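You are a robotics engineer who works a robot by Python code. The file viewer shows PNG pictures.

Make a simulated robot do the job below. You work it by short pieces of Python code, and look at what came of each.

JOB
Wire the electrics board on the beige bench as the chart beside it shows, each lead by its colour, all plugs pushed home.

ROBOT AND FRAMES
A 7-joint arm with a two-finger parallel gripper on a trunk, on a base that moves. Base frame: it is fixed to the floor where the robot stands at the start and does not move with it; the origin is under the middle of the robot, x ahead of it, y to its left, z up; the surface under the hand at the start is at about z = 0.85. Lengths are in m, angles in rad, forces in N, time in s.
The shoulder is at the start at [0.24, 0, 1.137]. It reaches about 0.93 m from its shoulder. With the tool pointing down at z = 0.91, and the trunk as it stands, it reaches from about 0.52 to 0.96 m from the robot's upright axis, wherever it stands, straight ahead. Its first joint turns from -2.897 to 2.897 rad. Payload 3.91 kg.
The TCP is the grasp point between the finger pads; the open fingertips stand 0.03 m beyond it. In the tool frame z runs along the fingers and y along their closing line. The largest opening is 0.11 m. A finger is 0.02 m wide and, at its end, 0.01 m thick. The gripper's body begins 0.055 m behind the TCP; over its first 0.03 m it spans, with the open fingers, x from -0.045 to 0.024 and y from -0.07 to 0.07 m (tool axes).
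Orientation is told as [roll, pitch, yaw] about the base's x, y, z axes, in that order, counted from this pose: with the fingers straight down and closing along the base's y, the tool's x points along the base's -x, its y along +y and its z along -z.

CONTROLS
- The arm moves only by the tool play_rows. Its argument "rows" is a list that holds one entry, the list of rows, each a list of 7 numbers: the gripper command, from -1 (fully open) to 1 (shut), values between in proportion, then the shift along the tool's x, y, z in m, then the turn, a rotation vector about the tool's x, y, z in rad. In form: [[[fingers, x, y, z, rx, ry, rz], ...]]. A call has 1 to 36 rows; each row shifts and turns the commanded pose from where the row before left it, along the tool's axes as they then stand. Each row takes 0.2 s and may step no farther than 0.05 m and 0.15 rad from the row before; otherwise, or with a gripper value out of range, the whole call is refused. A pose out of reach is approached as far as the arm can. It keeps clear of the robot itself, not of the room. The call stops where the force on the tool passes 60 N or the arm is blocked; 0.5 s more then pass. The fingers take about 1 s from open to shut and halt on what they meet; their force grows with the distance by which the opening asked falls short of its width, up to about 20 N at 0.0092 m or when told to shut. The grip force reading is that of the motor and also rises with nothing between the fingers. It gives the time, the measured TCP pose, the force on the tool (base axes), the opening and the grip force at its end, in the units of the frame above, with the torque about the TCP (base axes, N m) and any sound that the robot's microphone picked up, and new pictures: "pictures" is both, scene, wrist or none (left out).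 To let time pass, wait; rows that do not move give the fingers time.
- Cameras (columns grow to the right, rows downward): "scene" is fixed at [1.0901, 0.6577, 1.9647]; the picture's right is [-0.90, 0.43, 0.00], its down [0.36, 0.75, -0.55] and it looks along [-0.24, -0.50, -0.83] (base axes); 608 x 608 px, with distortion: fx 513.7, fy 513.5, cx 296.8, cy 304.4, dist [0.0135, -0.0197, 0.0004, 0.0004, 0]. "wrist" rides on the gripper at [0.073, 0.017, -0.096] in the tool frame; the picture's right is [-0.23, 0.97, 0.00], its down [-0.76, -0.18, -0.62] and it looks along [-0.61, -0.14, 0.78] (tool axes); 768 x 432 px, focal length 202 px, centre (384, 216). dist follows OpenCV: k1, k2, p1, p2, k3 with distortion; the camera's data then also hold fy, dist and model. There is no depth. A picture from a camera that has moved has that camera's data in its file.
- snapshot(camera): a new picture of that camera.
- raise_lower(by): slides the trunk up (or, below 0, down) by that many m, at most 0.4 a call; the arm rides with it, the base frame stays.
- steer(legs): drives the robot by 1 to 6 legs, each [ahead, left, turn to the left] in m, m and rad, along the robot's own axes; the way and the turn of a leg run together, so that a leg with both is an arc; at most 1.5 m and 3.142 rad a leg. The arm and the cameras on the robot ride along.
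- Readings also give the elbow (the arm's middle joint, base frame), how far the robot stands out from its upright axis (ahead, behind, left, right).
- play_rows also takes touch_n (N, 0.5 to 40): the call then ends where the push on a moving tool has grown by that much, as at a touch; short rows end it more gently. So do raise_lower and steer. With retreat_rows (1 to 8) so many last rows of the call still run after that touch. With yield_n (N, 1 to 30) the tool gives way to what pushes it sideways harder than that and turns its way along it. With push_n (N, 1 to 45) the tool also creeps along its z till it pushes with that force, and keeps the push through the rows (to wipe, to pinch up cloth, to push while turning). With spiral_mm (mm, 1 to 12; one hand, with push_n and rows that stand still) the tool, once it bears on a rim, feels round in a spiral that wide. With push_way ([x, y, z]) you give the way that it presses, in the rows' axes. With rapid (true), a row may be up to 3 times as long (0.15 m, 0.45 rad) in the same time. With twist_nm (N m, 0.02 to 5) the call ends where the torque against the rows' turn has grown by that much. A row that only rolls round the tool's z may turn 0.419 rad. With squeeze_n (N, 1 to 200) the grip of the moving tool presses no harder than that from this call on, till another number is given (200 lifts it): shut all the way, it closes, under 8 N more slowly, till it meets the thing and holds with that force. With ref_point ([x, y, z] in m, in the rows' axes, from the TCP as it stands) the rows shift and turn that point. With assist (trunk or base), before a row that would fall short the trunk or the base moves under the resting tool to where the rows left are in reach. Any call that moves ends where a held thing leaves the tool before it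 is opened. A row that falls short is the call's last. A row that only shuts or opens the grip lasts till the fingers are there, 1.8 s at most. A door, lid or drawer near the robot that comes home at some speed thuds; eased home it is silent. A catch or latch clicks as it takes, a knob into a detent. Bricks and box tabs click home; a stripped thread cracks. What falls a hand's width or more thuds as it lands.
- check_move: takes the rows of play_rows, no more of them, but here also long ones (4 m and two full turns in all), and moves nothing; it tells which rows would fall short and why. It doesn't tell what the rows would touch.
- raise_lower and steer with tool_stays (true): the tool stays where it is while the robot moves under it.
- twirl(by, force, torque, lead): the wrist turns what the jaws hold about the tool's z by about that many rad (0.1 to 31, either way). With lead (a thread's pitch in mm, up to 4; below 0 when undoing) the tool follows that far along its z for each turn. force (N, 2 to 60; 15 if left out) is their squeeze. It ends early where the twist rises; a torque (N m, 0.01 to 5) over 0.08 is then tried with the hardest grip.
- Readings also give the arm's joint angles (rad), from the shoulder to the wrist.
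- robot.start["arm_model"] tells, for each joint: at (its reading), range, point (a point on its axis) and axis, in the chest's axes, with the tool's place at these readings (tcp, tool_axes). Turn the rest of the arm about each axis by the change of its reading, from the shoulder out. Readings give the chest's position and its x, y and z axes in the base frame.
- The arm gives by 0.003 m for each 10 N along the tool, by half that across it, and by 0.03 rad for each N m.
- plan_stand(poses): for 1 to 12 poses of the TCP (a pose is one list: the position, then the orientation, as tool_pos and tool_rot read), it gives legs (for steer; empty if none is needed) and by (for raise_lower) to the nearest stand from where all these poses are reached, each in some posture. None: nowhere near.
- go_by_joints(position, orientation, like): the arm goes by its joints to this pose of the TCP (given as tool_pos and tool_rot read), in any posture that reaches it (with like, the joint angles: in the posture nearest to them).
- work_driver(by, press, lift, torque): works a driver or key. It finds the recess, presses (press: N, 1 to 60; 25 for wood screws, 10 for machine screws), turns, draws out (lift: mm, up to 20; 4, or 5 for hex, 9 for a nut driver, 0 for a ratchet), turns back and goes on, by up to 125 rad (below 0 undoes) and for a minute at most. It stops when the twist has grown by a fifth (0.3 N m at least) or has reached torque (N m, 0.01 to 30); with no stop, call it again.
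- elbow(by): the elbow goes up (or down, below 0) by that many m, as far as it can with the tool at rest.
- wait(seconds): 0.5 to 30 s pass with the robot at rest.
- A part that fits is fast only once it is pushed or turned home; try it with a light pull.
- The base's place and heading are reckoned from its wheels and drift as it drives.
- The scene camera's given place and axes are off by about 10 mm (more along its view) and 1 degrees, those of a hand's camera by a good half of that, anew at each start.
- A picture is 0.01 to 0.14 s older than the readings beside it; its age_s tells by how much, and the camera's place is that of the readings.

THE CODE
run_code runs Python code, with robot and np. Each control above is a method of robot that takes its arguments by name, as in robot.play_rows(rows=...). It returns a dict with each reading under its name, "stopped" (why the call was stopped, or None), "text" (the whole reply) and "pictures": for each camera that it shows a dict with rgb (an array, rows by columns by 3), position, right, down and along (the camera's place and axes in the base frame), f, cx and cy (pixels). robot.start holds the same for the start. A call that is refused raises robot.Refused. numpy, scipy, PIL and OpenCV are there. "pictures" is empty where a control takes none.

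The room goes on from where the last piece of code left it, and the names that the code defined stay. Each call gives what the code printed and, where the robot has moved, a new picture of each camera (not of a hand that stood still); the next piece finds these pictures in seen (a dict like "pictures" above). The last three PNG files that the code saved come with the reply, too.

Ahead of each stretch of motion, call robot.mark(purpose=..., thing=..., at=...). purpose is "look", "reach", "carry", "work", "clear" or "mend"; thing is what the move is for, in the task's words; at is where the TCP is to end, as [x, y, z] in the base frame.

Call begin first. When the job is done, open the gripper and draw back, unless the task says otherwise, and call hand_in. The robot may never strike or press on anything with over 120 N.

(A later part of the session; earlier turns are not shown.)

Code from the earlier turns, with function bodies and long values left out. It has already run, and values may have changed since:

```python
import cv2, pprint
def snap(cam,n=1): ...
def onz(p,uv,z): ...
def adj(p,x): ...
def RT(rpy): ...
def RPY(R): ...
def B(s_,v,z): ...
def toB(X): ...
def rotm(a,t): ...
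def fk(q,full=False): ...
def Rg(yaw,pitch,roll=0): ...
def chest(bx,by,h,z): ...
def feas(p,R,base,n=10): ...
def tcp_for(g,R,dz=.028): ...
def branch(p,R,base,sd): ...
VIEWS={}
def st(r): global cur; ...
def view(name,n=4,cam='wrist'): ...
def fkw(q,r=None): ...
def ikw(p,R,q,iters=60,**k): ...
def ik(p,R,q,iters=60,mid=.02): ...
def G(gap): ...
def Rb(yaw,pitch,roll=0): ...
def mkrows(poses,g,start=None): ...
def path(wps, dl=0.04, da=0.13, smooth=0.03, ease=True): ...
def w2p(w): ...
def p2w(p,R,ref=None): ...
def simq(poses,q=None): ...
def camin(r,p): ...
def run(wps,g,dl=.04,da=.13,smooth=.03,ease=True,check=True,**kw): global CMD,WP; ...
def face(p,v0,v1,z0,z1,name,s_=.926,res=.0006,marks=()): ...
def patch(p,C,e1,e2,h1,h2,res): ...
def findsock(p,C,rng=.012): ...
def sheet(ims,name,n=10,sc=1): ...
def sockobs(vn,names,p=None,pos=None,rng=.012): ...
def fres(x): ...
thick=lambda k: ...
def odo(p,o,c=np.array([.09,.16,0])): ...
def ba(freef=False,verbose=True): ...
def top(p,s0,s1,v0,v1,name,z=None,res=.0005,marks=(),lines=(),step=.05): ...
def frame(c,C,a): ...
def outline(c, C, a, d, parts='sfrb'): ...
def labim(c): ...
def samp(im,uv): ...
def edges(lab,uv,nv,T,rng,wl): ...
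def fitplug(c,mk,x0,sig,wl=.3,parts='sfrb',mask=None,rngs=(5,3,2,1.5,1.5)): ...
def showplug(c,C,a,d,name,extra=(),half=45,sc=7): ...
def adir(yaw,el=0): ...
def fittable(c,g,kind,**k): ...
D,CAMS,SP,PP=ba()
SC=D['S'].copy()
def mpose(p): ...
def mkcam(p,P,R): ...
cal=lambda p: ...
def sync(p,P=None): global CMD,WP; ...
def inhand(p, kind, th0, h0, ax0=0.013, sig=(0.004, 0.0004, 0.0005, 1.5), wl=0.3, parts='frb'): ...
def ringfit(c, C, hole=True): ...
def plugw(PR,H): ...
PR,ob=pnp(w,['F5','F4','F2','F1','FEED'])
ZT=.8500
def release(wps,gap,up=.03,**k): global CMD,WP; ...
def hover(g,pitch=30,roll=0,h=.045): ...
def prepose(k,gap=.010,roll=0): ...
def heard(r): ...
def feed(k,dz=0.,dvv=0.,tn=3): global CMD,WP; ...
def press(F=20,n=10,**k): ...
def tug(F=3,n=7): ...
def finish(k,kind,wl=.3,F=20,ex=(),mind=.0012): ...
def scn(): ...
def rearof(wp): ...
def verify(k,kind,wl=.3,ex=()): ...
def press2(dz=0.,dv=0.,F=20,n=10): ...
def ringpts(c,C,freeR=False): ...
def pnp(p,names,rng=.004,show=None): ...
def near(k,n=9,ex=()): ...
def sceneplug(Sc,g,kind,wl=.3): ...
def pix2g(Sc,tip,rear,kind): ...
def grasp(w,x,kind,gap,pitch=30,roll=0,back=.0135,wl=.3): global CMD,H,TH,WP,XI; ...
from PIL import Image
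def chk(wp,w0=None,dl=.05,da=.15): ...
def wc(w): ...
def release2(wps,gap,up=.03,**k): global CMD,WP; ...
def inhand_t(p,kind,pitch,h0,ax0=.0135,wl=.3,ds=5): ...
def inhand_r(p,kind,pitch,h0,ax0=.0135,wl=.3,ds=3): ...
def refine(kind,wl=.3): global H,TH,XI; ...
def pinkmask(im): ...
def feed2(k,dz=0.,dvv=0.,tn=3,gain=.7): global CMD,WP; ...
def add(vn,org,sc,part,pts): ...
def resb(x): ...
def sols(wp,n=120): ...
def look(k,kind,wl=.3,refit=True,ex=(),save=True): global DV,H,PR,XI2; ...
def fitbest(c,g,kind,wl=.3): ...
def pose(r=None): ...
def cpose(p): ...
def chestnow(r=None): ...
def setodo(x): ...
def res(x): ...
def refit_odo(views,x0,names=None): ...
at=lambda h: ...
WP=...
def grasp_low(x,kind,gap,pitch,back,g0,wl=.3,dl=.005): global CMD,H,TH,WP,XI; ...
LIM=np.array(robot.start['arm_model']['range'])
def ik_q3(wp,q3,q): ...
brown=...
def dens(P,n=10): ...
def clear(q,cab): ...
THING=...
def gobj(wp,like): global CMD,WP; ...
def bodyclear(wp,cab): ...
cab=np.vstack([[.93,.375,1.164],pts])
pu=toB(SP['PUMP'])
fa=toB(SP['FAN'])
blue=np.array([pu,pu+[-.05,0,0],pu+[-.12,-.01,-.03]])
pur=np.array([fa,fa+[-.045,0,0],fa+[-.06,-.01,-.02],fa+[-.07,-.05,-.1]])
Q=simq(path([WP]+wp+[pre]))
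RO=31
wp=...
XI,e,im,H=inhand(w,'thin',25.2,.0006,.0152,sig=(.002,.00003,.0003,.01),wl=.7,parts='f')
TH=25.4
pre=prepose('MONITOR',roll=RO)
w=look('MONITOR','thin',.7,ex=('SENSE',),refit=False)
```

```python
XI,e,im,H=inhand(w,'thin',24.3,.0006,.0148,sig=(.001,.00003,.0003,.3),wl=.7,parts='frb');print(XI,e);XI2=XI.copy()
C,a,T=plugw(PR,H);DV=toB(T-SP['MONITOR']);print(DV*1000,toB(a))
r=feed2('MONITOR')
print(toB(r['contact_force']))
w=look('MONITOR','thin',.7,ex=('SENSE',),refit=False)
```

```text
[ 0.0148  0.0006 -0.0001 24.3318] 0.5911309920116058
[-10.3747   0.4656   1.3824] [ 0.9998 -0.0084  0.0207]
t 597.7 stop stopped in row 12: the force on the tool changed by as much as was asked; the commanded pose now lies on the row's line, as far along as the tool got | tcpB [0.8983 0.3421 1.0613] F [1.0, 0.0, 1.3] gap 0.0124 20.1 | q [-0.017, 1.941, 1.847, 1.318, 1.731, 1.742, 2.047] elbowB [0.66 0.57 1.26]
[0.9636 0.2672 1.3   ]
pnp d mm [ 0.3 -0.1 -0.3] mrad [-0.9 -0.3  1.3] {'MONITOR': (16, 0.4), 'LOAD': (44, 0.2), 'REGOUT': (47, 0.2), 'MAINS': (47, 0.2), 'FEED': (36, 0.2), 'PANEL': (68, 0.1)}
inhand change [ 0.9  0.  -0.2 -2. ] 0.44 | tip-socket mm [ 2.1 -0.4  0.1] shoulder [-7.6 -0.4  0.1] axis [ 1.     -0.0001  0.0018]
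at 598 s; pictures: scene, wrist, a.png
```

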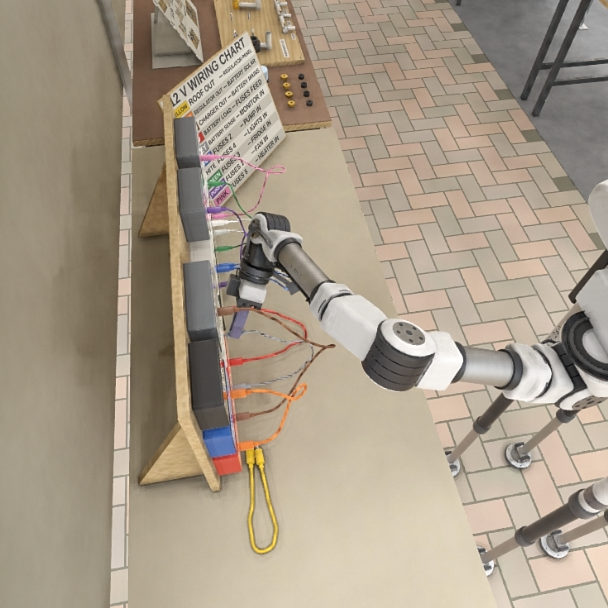

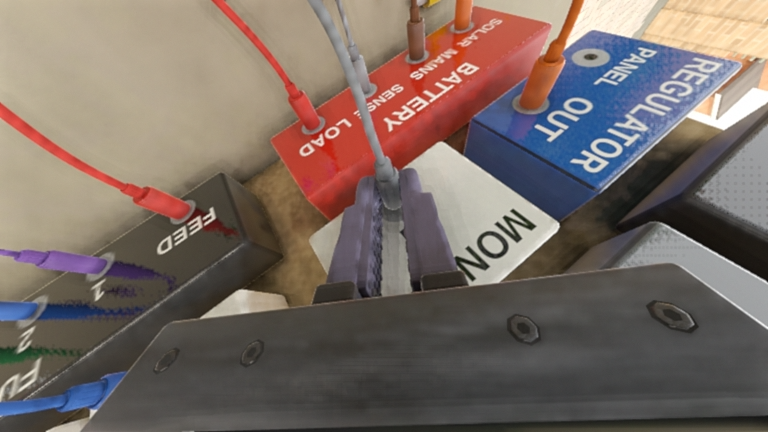

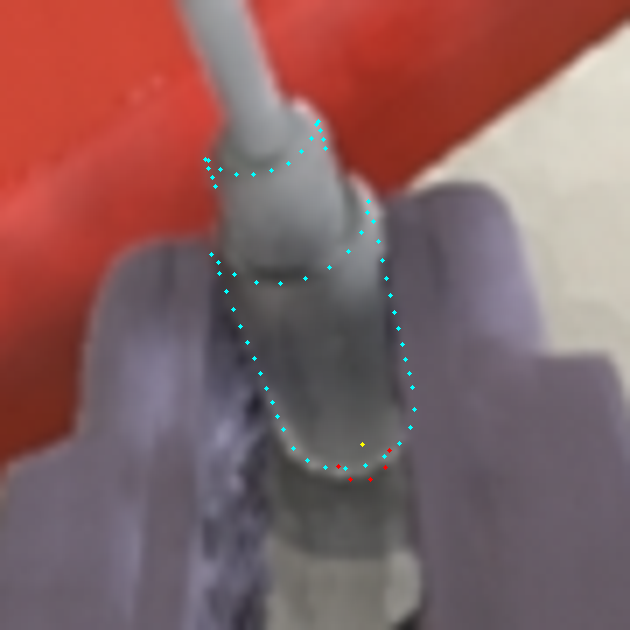

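```python
ok=finish('MONITOR','thin',.7,mind=.0003,ex=('SENSE',))
```

```text
pnp d mm [ 0.3 -0.1 -0.3] mrad [-0.8 -0.3  1.3] {'MONITOR': (16, 0.4), 'LOAD': (45, 0.2), 'REGOUT': (47, 0.2), 'MAINS': (45, 0.2), 'FEED': (37, 0.2), 'PANEL': (68, 0.1)}
inhand change [ 0.9  0.  -0.2 -2. ] 0.45 | tip-socket mm [ 2.9 -1.   0.8] shoulder [-6.8 -0.9  0.5] axis [ 0.9993 -0.0178  0.0314]
t 599.9 stop None | tcpB [0.9064 0.3429 1.0614] F [-18.0, 10.6, -2.2] gap 0.0125 20.1 | q [0.009, 1.927, 1.857, 1.248, 1.726, 1.747, 2.089] elbowB [0.66 0.56 1.26]
  press: F [-20.2   5.4  -2.2] heard snap []
pnp d mm [-0.3 -0.7 -0.3] mrad [-1.9 -0.8  1. ] {'LOAD': (40, 0.2), 'REGOUT': (46, 0.2), 'MAINS': (44, 0.2), 'FEED': (27, 0.2), 'PANEL': (64, 0.1)}
inhand change [ 0.3  0.  -0.1 -2. ] 0.44 | tip-socket mm [10.  -1.   0.7] shoulder [ 0.3 -0.9  0.6] axis [ 0.9999 -0.0085  0.0125]
t 601.4 stop None | tcpB [0.904  0.3418 1.0604] F [4.2, -1.1, -0.2] gap 0.0124 19.9 | q [-0.01, 1.936, 1.854, 1.293, 1.74, 1.731, 2.061] elbowB [0.66 0.57 1.26]
  pull: F [ 4.3  0.1 -0.2] heard None
pnp d mm [0.9 0.3 0.3] mrad [-0.6 -0.1  1.1] {'LOAD': (40, 0.2), 'REGOUT': (44, 0.2), 'MAINS': (44, 0.2), 'FEED': (33, 0.2), 'PANEL': (65, 0.1)}
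inhand change [ 0.2  0.  -0.2 -2.2] 0.44 | tip-socket mm [ 9.5 -1.3  0.8] shoulder [-0.2 -1.1  0.4] axis [ 0.999  -0.0202  0.0407]
MONITOR HOLDS
at 601 s; pictures: scene, wrist, a.png
```

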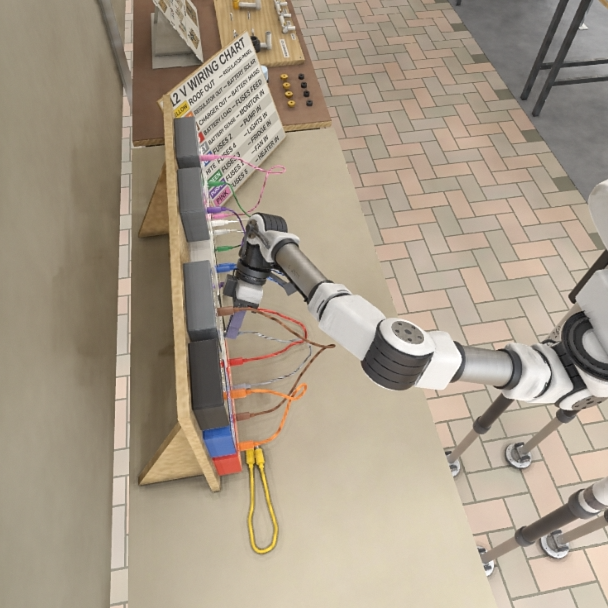

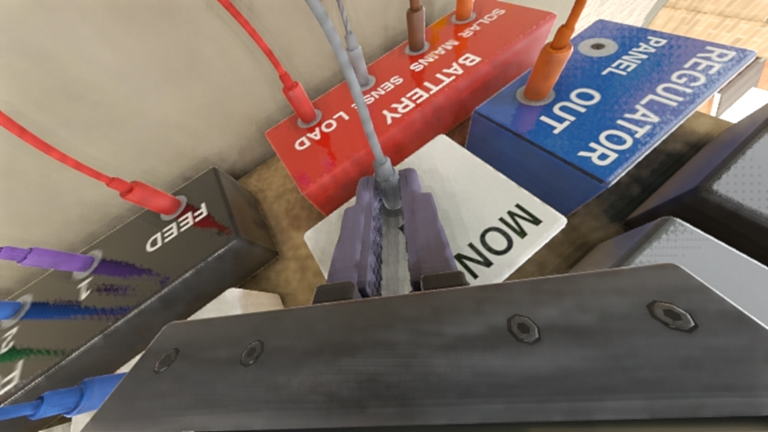

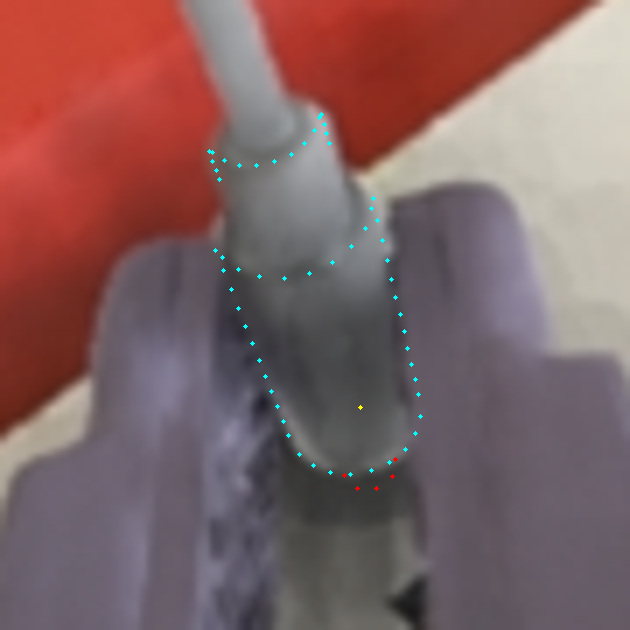

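```python
Sc=adj(snap('scene',8),SC)
top(Sc,0.70,1.02,0.44,0.84,'a.png',res=0.0004,step=.02,z=ZT+.005)
mid=[[.79,.30,1.11,0,28,22],[.70,.36,1.16,15,28,5],[.70,.50,1.16,45,25,0]]
hv=[.872,.650,ZT+.075,280,15,3]
Q=simq(path([WP]+mid));qa=Q[-1,:7]
Q2=simq(path([mid[-1],[.72,.72,1.1,150,20,0],[.8,.70,1.0,270,15,0],hv]),qa);qb=Q2[-1,:7];print(qa.round(2),Q2[-1].round(2))
for t in np.linspace(0,1,11):
    q=qa+(qb-qa)*t;p,R,P=fkw(q);print(p2w(p,R,np.r_[0,0,0,45+235*t,20,0]).round(3),'cam',toB(p+R@[.085,.017,-.1]).round(3),'elbow',toB(P[3]).round(2))
Q3=simq(path([hv,[.886,.625,ZT+.005,280,12,0],[.85,.615,ZT+.005,270,12,0],[.845,.553,ZT+.006,265,27,0]]),qb);print(Q3.round(2))
```

```text
[-0.76  2.07  1.16  2.1   1.29  1.91  0.96] [-1.02  1.76  1.73  1.64  1.23  1.19 -2.29  0.    0.54  0.88  1.2 ]
[ 0.7   0.5   1.16 45.   25.   -0.  ] cam [0.595 0.419 1.24 ] elbow [0.57 0.78 1.33]
[ 0.719  0.505  1.14  66.491 18.453 -7.073] cam [0.644 0.406 1.231] elbow [0.57 0.79 1.31]
[  0.738   0.512   1.119  89.545  10.662 -10.249] cam [0.701 0.405 1.224] elbow [0.57 0.8  1.3 ]
[  0.757   0.521   1.098 113.292   3.423  -9.583] cam [0.76  0.421 1.216] elbow [0.56 0.81 1.29]
[  0.776   0.532   1.076 136.94   -1.663  -5.992] cam [0.815 0.454 1.204] elbow [0.56 0.82 1.28]
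[  0.795   0.545   1.053 160.342  -3.752  -0.929] cam [0.86  0.502 1.186] elbow [0.56 0.83 1.27]
[  0.813   0.561   1.03  183.839  -2.767   4.047] cam [0.892 0.559 1.162] elbow [0.56 0.84 1.25]
[  0.83    0.58    1.005 207.757   0.764   7.567] cam [0.907 0.62  1.133] elbow [0.55 0.85 1.24]
[  0.846   0.601   0.979 232.036   5.799   8.677] cam [0.905 0.678 1.099] elbow [0.55 0.86 1.23]
[  0.86    0.624   0.953 256.251  10.972   7.045] cam [0.889 0.728 1.063] elbow [0.54 0.87 1.22]
[  0.872   0.65    0.925 280.     15.      3.   ] cam [0.863 0.766 1.027] elbow [0.54 0.88 1.2 ]
[[-0.99  1.73  1.75  1.62  1.25  1.19 -2.3   0.    0.54  0.87  1.19]
 [-0.93  1.69  1.79  1.58  1.29  1.19 -2.32  0.    0.56  0.86  1.18]
 [-0.9   1.66  1.81  1.57  1.32  1.19 -2.3   0.    0.57  0.86  1.16]
 [-0.94  1.65  1.79  1.64  1.33  1.2  -2.23  0.    0.56  0.86  1.16]
 [-0.94  1.6   1.76  1.65  1.3   1.19 -2.17  0.    0.56  0.87  1.14]
 [-0.94  1.54  1.73  1.64  1.25  1.18 -2.11  0.    0.56  0.86  1.12]
 [-0.94  1.51  1.71  1.63  1.23  1.18 -2.08  0.    0.56  0.86  1.11]]
at 601 s; pictures: a.png
```

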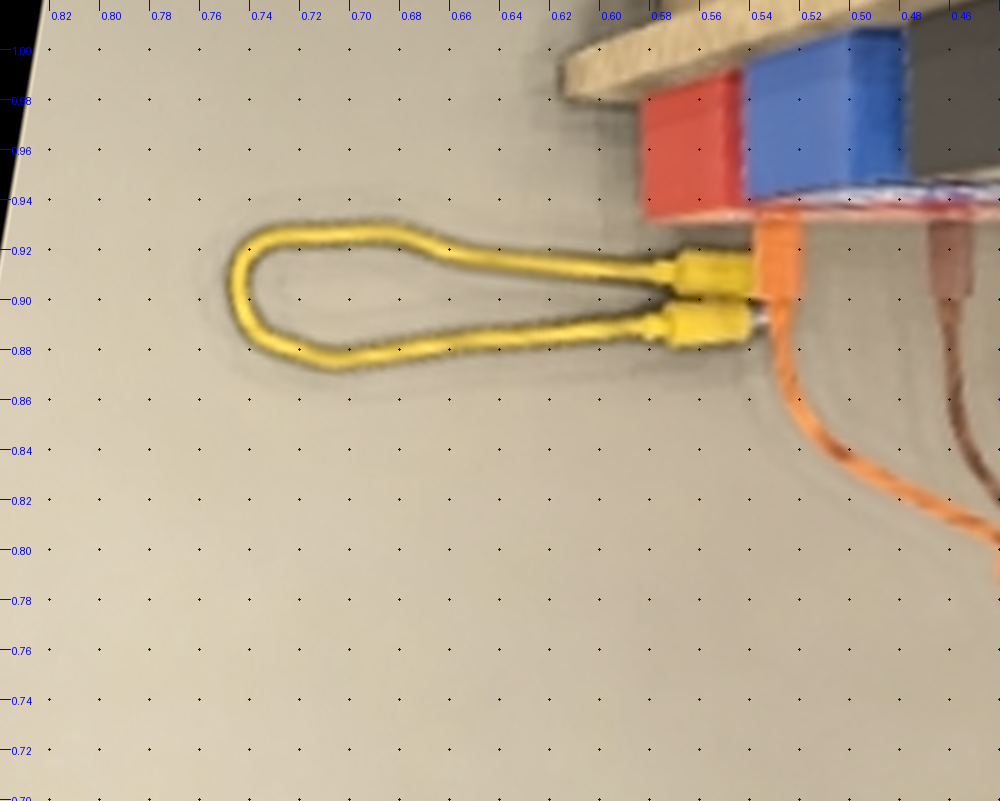

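```python
mid=[[.79,.30,1.11,0,28,22],[.70,.36,1.16,15,28,5],[.69,.55,1.16,55,25,0],[.72,.72,1.10,105,20,0]]
hv=[.875,.645,ZT+.07,277,15,2]
Q=simq(path([WP]+mid));qa=Q[-1,:7];print(len(Q),Q[:,7].max(),Q[:,:7].max(0).round(2),Q[:,:7].min(0).round(2))
Q2=simq(path([mid[-1],[.78,.72,1.02,220,18,0],hv]),qa);qb=Q2[-1,:7];print(qa.round(2),Q2[-1].round(2))
for t in np.linspace(0,1,9):
    q=qa+(qb-qa)*t;p,R,P=fkw(q);print(p2w(p,R,np.r_[0,0,0,105+172*t,20,0]).round(3),'cam',toB(p+R@[.085,.017,-.1]).round(3),'elbow',toB(P[3]).round(2))
ps=path([WP]+mid);print([bodyclear(p2w(*p,WP),np.vstack([cab,brown[::-1][3:]])) for p in ps[:14]])
```

```text
20 5.519082372554035e-13 [-0.03  2.09  1.82  2.13  1.73  1.93  2.01] [-1.2   1.95  1.14  1.35  1.24  1.75  0.53]
[-1.2   2.02  1.38  1.96  1.26  1.87  0.53] [-0.99  1.76  1.75  1.6   1.19  1.2  -2.22  0.    0.54  0.87  1.2 ]
[  0.72   0.72   1.1  105.    20.     0.  ] cam [0.736 0.596 1.191] elbow [0.47 0.88 1.3 ]
[  0.74    0.709   1.078 125.234  14.006  -4.338] cam [0.786 0.602 1.18 ] elbow [0.48 0.88 1.29]
[  0.76    0.699   1.056 146.404   8.123  -5.157] cam [0.831 0.619 1.168] elbow [0.49 0.88 1.28]
[  0.78    0.688   1.034 167.887   3.877  -3.198] cam [0.867 0.645 1.155] elbow [0.5  0.88 1.27]
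[  0.8     0.678   1.012 189.427   2.198   0.203] cam [0.892 0.676 1.136] elbow [0.51 0.88 1.25]
[  0.82    0.668   0.989 211.136   3.246   3.525] cam [0.903 0.708 1.113] elbow [0.52 0.88 1.24]
[  0.839   0.66    0.967 233.119   6.489   5.419] cam [0.903 0.735 1.085] elbow [0.53 0.88 1.23]
[  0.857   0.652   0.944 255.196  10.85    4.992] cam [0.892 0.754 1.054] elbow [0.54 0.87 1.22]
[  0.875   0.645   0.92  277.     15.      2.   ] cam [0.874 0.761 1.022] elbow [0.54 0.87 1.2 ]
[(np.float64(0.012), np.float64(0.064)), (np.float64(0.039), np.float64(0.096)), (np.float64(0.07), np.float64(0.131)), (np.float64(0.103), np.float64(0.167)), (np.float64(0.125), np.float64(0.196)), (np.float64(0.148), np.float64(0.215)), (np.float64(0.173), np.float64(0.235)), (np.float64(0.173), np.float64(0.237)), (np.float64(0.159), np.float64(0.23)), (np.float64(0.155), np.float64(0.223)), (np.float64(0.16), np.float64(0.218)), (np.float64(0.163), np.float64(0.214)), (np.float64(0.168), np.float64(0.209)), (np.float64(0.17), np.float64(0.198))]
at 601 s; pictures: none, as the robot has not moved
```

```python
robot.mark(purpose='clear',thing=THING,at=list(w2p(mid[-1])[0]))
r=release(mid,.013,up=.035,dl=.045,da=.14)
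if r is not None and not r['stopped']:
    THING='yellow lead'
    robot.mark(purpose='reach',thing=THING,at=list(w2p(hv)[0]))
    r=gobj(hv,qb)
    w=view('y0',6);c=cal(w)
    top(c,.80,.96,.48,.76,'b.png',res=.0003,step=.02,z=ZT+.003)
```

```text
t 606.5 stop None | tcpB [0.7252 0.7166 1.1307] F [-0.1, 0.4, 0.9] gap 0.0133 0.0 | q [-1.187, 1.983, 1.353, 1.95, 1.278, 1.916, 0.515] elbowB [0.48 0.89 1.29]
err mm [-0.3  0.4  4.4]
t 610.1 stop None | tcpB [0.8783 0.6581 0.9465] F [-0.4, 1.0, -0.4] gap 0.0133 0.1 | q [-0.981, 1.777, 1.763, 1.595, 1.175, 1.185, -2.215] elbowB [0.54 0.87 1.21]
[  0.8771   0.6456   0.9195 277.2435  15.1349   1.9358]
at 610 s; pictures: scene, wrist, b.png
```

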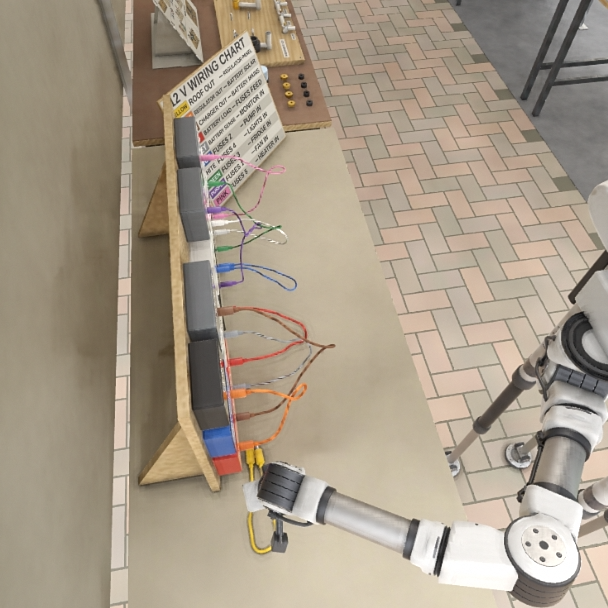

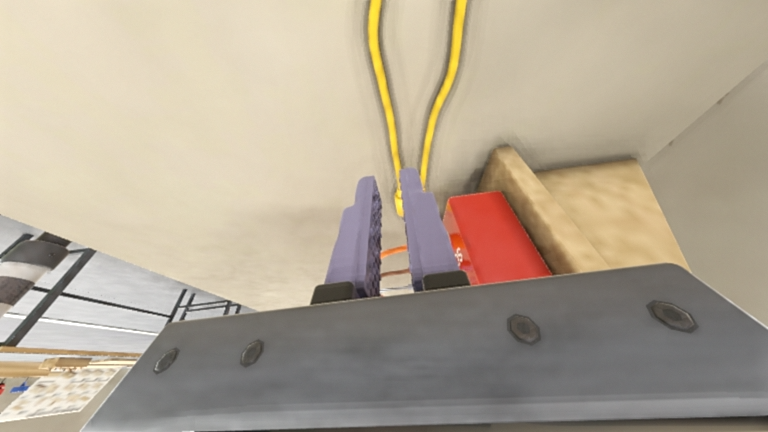

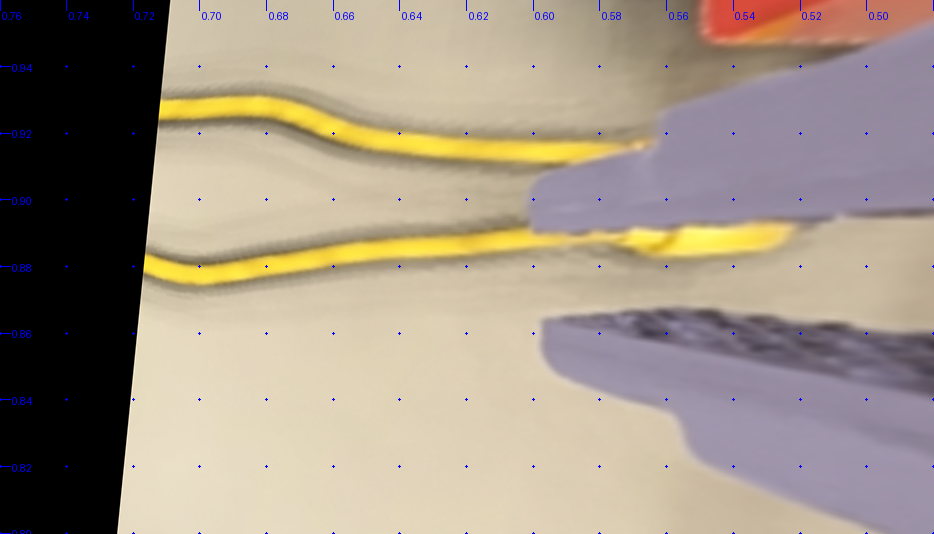

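```python
sync(w)
a=[.886,.632,ZT+.03,275,12,0];b=[.886,.632,ZT+.010,275,12,0];c_=[.886,.632,ZT+.0046,275,12,0];d_=[.848,.622,ZT+.0046,264,12,0]
robot.mark(purpose='reach',thing=THING,at=list(w2p(d_)[0]))
ps=path([WP,a,b],.012,.05,.006,False)+path([b,c_],.002,.1,0,False)
r=st(robot.play_rows(rows=[mkrows(ps,G(.0133))],touch_n=2.5));print(p2w(*pose(),WP))
if not r['stopped']:
    CMD=ps[-1];WP=np.array(c_)
    r=run([d_],G(.0133),dl=.005,smooth=0,ease=False,touch_n=3)
w=view('y1',6);c=cal(w)
top(c,.78,.96,.48,.76,'b.png',res=.0003,step=.02,z=ZT+.003)
Sc=adj(snap('scene',8),SC)
top(Sc,0.70,1.02,0.44,0.84,'a.png',res=0.0005,step=.02,z=ZT+.008)
```

```text
t 613.7 stop None | tcpB [0.8865 0.6432 0.882 ] F [-0.1, 0.0, 1.0] gap 0.0133 0.0 | q [-0.876, 1.705, 1.862, 1.515, 1.241, 1.159, -2.201] elbowB [0.57 0.85 1.17]
[  0.884    0.632    0.8546 275.0367  11.9176   0.1682]
t 615.7 stop None | tcpB [0.8504 0.632  0.8823] F [0.2, 0.3, 0.1] gap 0.0133 0.1 | q [-0.925, 1.717, 1.855, 1.642, 1.253, 1.171, -2.079] elbowB [0.57 0.87 1.18]
err mm [-1.2 -1.3  0.3] mrad [ 3. -1. -5.]
at 616 s; pictures: scene, wrist, b.png, a.png
```

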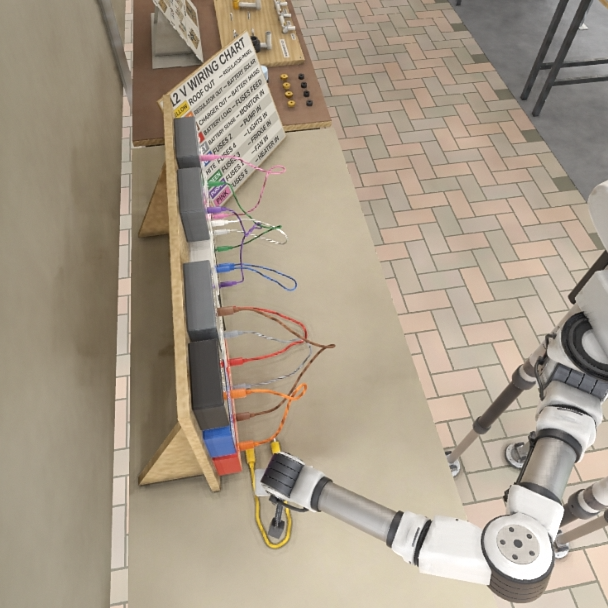

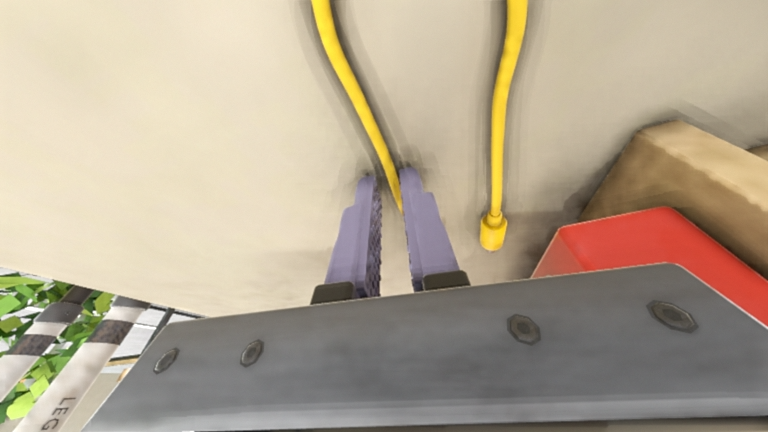

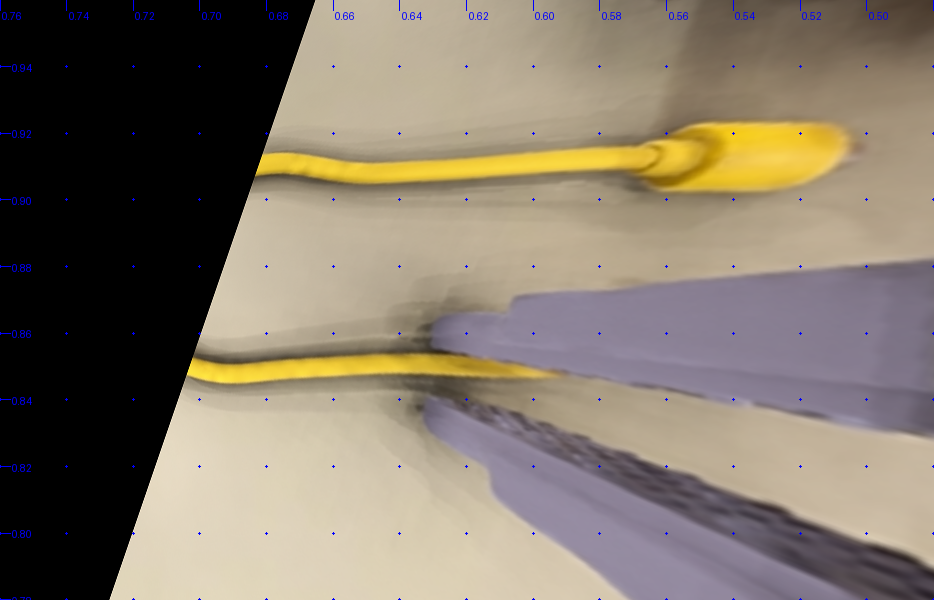

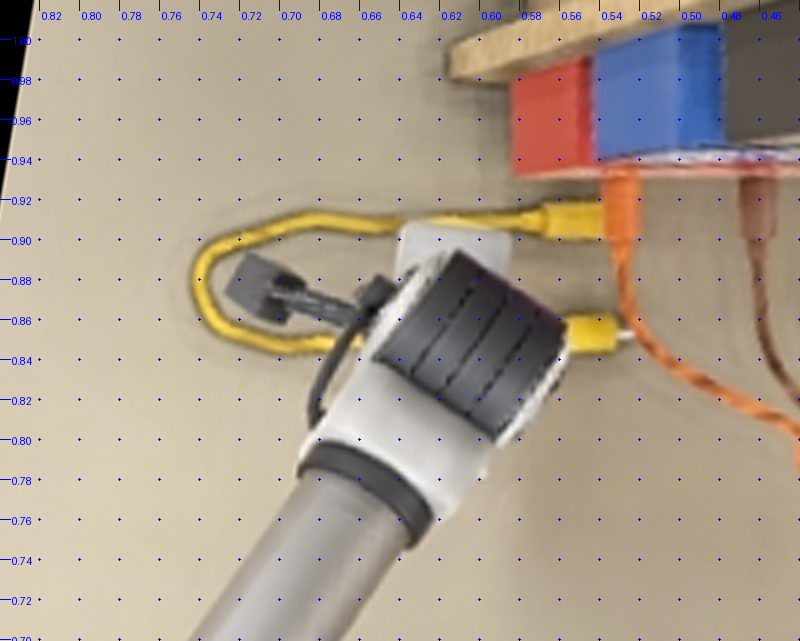

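```python
sync(w)
hv=[.852,.572,ZT+.034,270,27,0]
robot.mark(purpose='reach',thing=THING,at=list(w2p(hv)[0]))
r=run([[.850,.612,ZT+.018,266,16,0],hv],lambda i,n:G(min(.028,.0133+.005*(i+1))),dl=.012,da=.06,smooth=.008,touch_n=4)
w=view('y2',6);c=cal(w)
x,e,im=fitbest(c,(.853,.535,270),'thick');print(x,e)
sheet([im],'a.png')
```

```text
t 618.3 stop None | tcpB [0.8543 0.5913 0.9083] F [-0.3, 0.1, 0.4] gap 0.0286 0.1 | q [-0.963, 1.637, 1.756, 1.639, 1.108, 1.115, -2.107] elbowB [0.55 0.88 1.16]
err mm [-0.7  1.2 -0.6] mrad [ 4.  3. -2.]
[  0.8536   0.531  270.5044] 0.3708115292142815
at 618 s; pictures: scene, wrist, a.png
```

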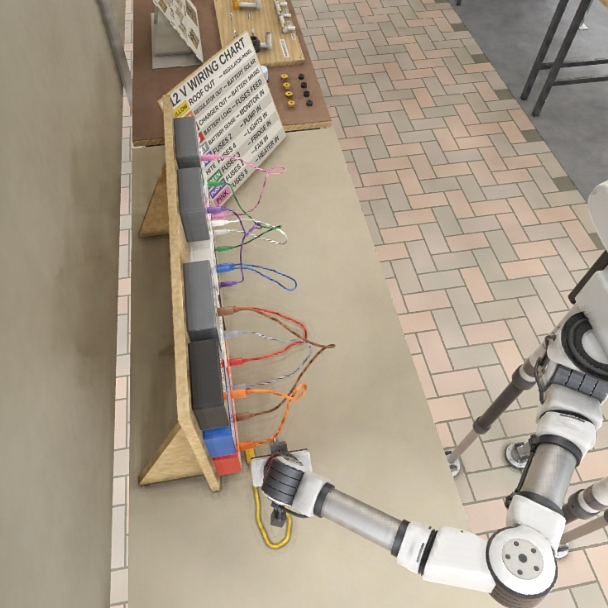

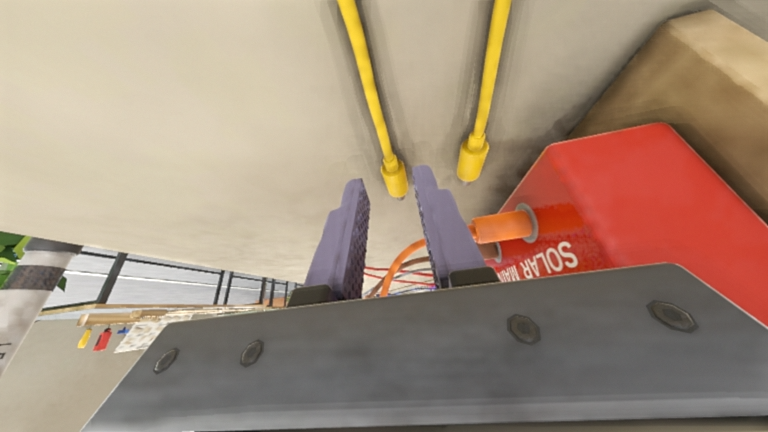

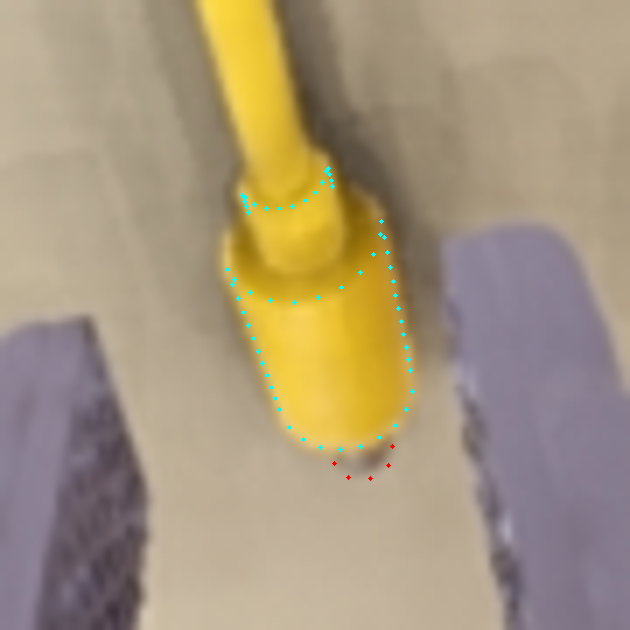

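```python
robot.mark(purpose='reach',thing=THING,at=list(w2p([x[0],x[1]+.016,ZT+.006,270,28,0])[0]))
w=grasp(w,x,'thick',.028,pitch=28,roll=0,back=.016)
if w is not None:refine('thick')
```

```text
t 622.3 stop stopped in row 18: the force on the tool changed by as much as was asked; the commanded pose now lies on the row's line, as far along as the tool got | tcpB [0.8565 0.5657 0.8813] F [0.6, -0.3, -0.2] gap 0.0286 0.0 | q [-0.92, 1.593, 1.791, 1.63, 1.134, 1.049, -2.136] elbowB [0.57 0.86 1.14]
tip height 0.0066 expected 0.0062
t 623.1 stop None | tcpB [0.8565 0.5657 0.8813] F [0.5, 0.7, 0.4] gap 0.0155 19.8 | q [-0.92, 1.595, 1.791, 1.63, 1.134, 1.049, -2.136] elbowB [0.57 0.86 1.14]
inhand [ 0.0153  0.0021 -0.0004 27.1875] 0.55 WP [  0.8541   0.5467   0.856  270.569   28.303   -0.1757]
rest-fit [ 0.0148  0.0024 -0.0003 27.0592] 0.49
XI [ 0.0151  0.0022 -0.0003 27.1161] TH 27.511747120920592
at 623 s; pictures: scene, wrist, a.png
```

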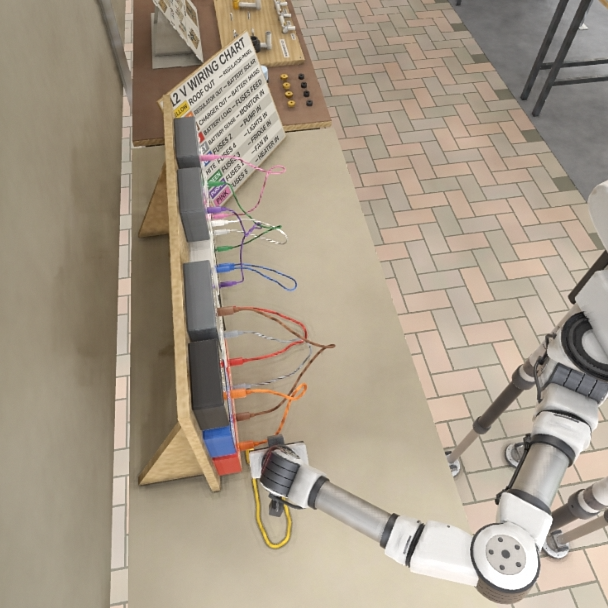

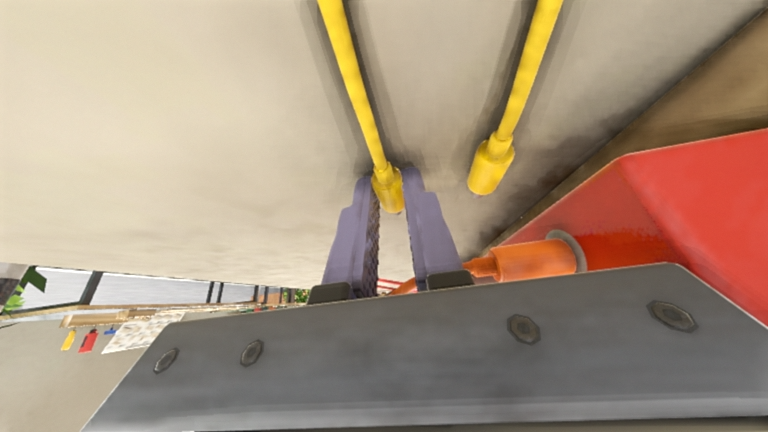

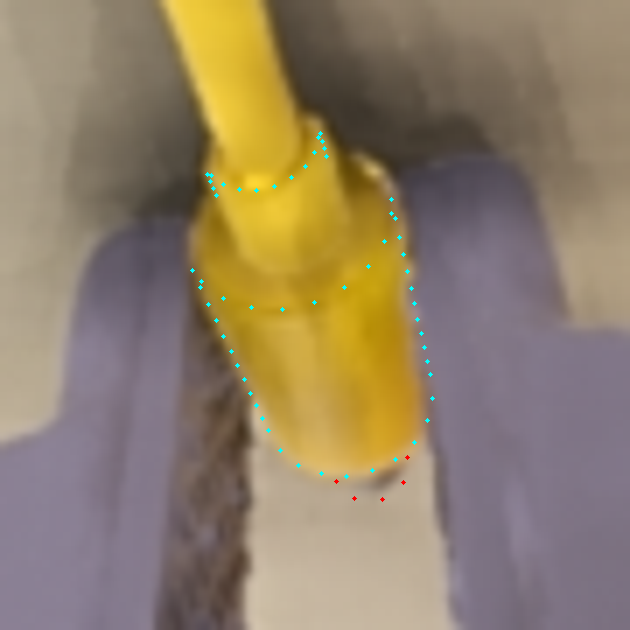

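```python
c=cal(VIEWS['oh'])
top(c,.3,1.3,.6,1.6,'a.png',res=.0015,step=.1,z=ZT)
print([toB(onz(Sc,p,ZT)).round(2) for p in[(130,607),(300,607),(490,607)]])
wp1=[[.848,.585,.868,268,28,0],[.79,.69,.92,240,28,0],[.73,.82,1.03,180,30,0],[.72,.89,1.16,115,38,0],[.74,.89,1.25,55,46,0]]
wp2=[[.76,.83,1.20,25,40,0],[.78,.70,1.10,5,30,-5],[.81,.59,1.05,0,27,-10],[.86,.555,1.04,0,27,-10]]
ps=path([WP]+wp1+wp2);Q=simq(ps);print(len(path([WP]+wp1)));print(Q[::3].round(2));print(LIM.T)
```

```text
[array([1.16, 0.8 , 0.85]), array([0.85, 0.85, 0.85]), array([0.5 , 0.91, 0.85])]
31
[[-0.96  1.59  1.78  1.63  1.13  1.09 -2.09  0.    0.56  0.87  1.14]
 [-1.09  1.61  1.69  1.59  1.05  1.4  -1.64  0.    0.52  0.9   1.15]
 [-1.12  1.66  1.64  1.51  1.02  1.68 -1.23  0.    0.51  0.9   1.17]
 [-1.12  1.74  1.64  1.46  1.03  1.88 -0.83  0.    0.51  0.9   1.2 ]
 [-1.14  1.86  1.67  1.46  1.08  1.99 -0.41  0.    0.5   0.89  1.24]
 [-1.12  2.03  1.76  1.48  1.11  2.01  0.03  0.    0.49  0.87  1.29]
 [-1.15  2.14  1.73  1.55  1.23  2.01  0.42  0.    0.48  0.86  1.33]
 [-1.27  2.16  1.58  1.67  1.42  2.01  0.78  0.    0.44  0.87  1.34]
 [-1.38  2.16  1.41  1.8   1.58  1.94  1.1   0.    0.41  0.88  1.34]
 [-1.51  2.12  1.23  1.92  1.7   1.83  1.43  0.    0.37  0.89  1.34]
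 [-1.62  2.01  1.06  2.    1.75  1.68  1.78  0.    0.34  0.92  1.31]
 [-1.62  1.86  1.02  2.07  1.69  1.56  2.06  0.    0.33  0.94  1.26]
 [-1.52  1.76  1.09  2.15  1.61  1.47  2.18  0.    0.37  0.94  1.22]
 [-1.33  1.7   1.22  2.18  1.61  1.4   2.15  0.    0.44  0.93  1.2 ]
 [-1.06  1.68  1.35  2.05  1.69  1.33  2.06  0.    0.53  0.89  1.19]]
[[-2.8623 -1.1519 -2.5656  0.0349 -2.8623 -2.0071 -3.002 ]
 [ 2.8623  2.1642  2.5656  2.5656  2.8623  2.0071  3.002 ]]
at 623 s; pictures: a.png
```

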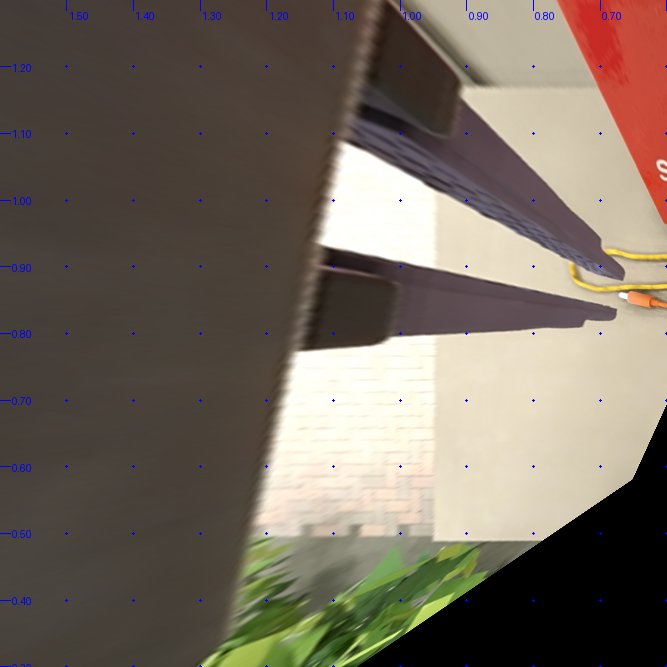

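```python
wp1=[[.848,.585,.868,268,28,0],[.79,.675,.91,235,26,0],[.72,.77,.99,175,22,0],[.71,.82,1.11,110,32,0],[.76,.82,1.22,45,46,0]]
ps=path([WP]+wp1,.03,.14,.02);Q=simq(ps);print(len(ps),Q[:,:7].max(0).round(2),Q[:,7].max())
robot.mark(purpose='carry',thing=THING,at=list(w2p(prepose('PANEL',roll=-10))[0]))
r=run(wp1,1,dl=.03,da=.14,smooth=.02)
w=view('y3',4);Sc=adj(snap('scene',8),SC)
Image.fromarray(cv2.resize(Sc['rgb'][380:608,200:480],None,fx=3.5,fy=3.5,interpolation=cv2.INTER_CUBIC)).save('a.png')
```

```text
31 [-0.95  2.11  1.78  2.11  1.76  1.95  1.73] 5.555693127571915e-13
t 629.7 stop None | tcpB [0.7481 0.8094 1.2406] F [0.2, 0.4, -1.0] gap 0.0156 20.0 | q [-1.499, 1.934, 1.047, 2.11, 1.798, 1.721, 1.728] elbowB [0.38 0.93 1.29]
err mm [-0.7 -1.8  1.1] mrad [ 3. -7.  3.]
at 633 s; pictures: scene, wrist, a.png
```

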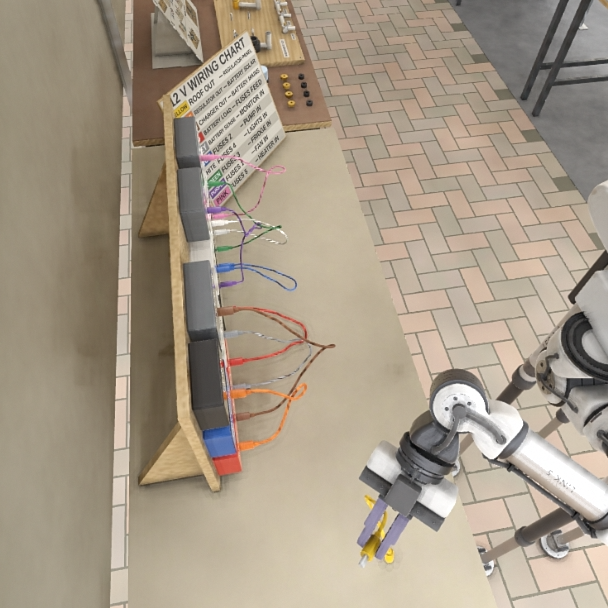

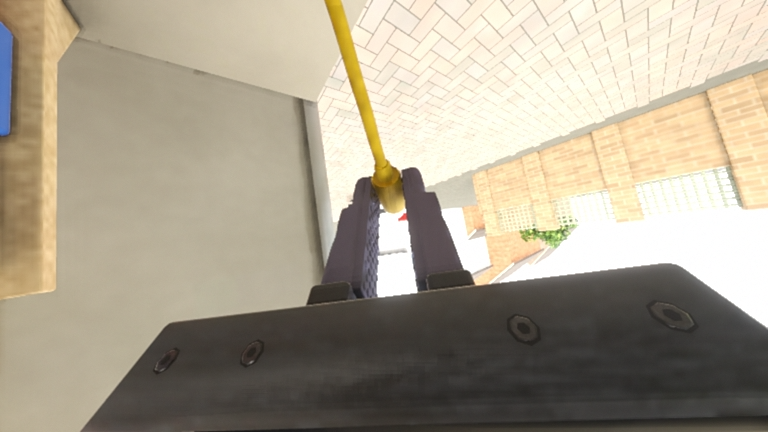

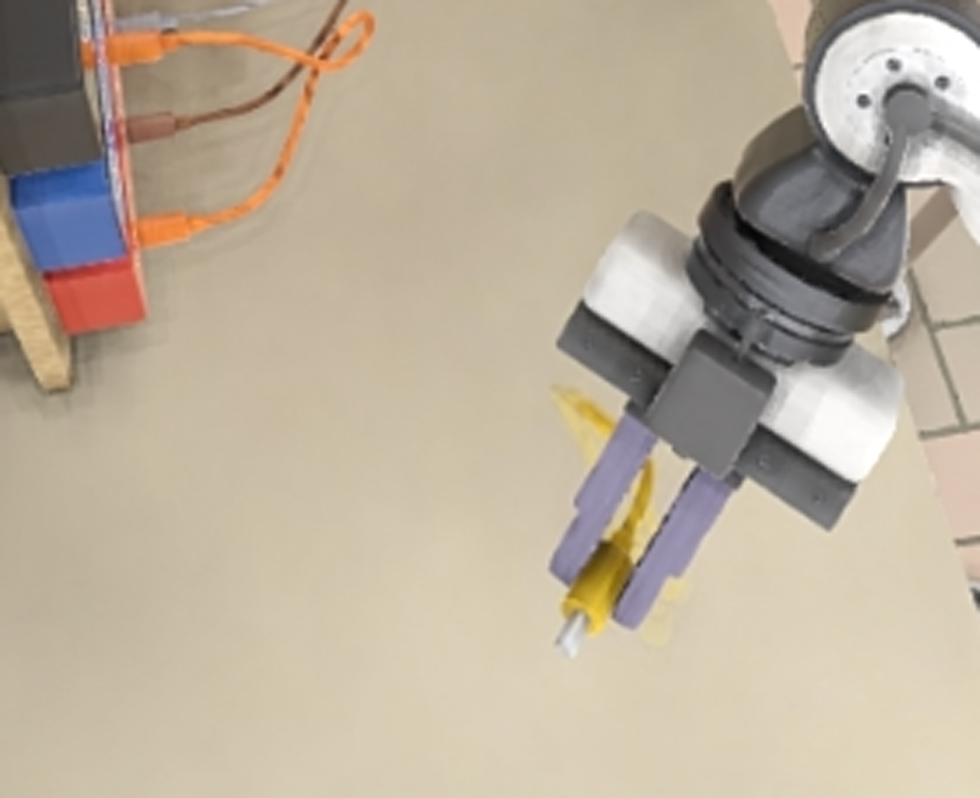

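```python
s1=snap('scene',1);s2=snap('scene',1)
Image.fromarray(np.hstack([cv2.resize(s['rgb'][460:608,320:450],None,fx=4,fy=4,interpolation=cv2.INTER_CUBIC) for s in(s1,s2)])).save('b.png')
RO=-8
pre=prepose('PANEL',roll=RO)
wp2=[[.765,.77,1.14,35,40,0],[.775,.67,1.075,15,32,-4],[.805,.58,1.045,3,TH,RO],[.85,pre[1],pre[2],0,TH,RO]]
r=run(wp2,1,dl=.02,da=.08,smooth=.02)
w=look('PANEL','thick',ex=('SENSE',))
Sc=adj(snap('scene',8),SC)
top(Sc,0.5,1.0,0.44,0.92,'c.png',res=0.0006,step=.05,z=ZT+.008)
```

```text
t 639.1 stop None | tcpB [0.8399 0.5638 1.0627] F [-0.4, 0.5, 0.7] gap 0.0156 19.7 | q [-1.002, 1.655, 1.351, 2.044, 1.756, 1.382, 2.026] elbowB [0.55 0.89 1.18]
err mm [-0.2 -0.2  1.5] mrad [-1. -2.  2.]
pnp d mm [ 0.5  0.5 -0.2] mrad [-1.2  7.6  0.2] {'PANEL': (47, 0.2), 'SOLAR': (32, 0.2), 'MAINS': (44, 0.3), 'MONITOR': (44, 0.2), 'FEED': (20, 0.4)}
inhand change [-0.4 -0.   0.2 -5.9] 0.51 | tip-socket mm [-49.1   1.1   3.2] shoulder [-65.    0.8   1.6] axis [0.9945 0.0185 0.1031]
at 639 s; pictures: scene, wrist, b.png, a.png, c.png
```

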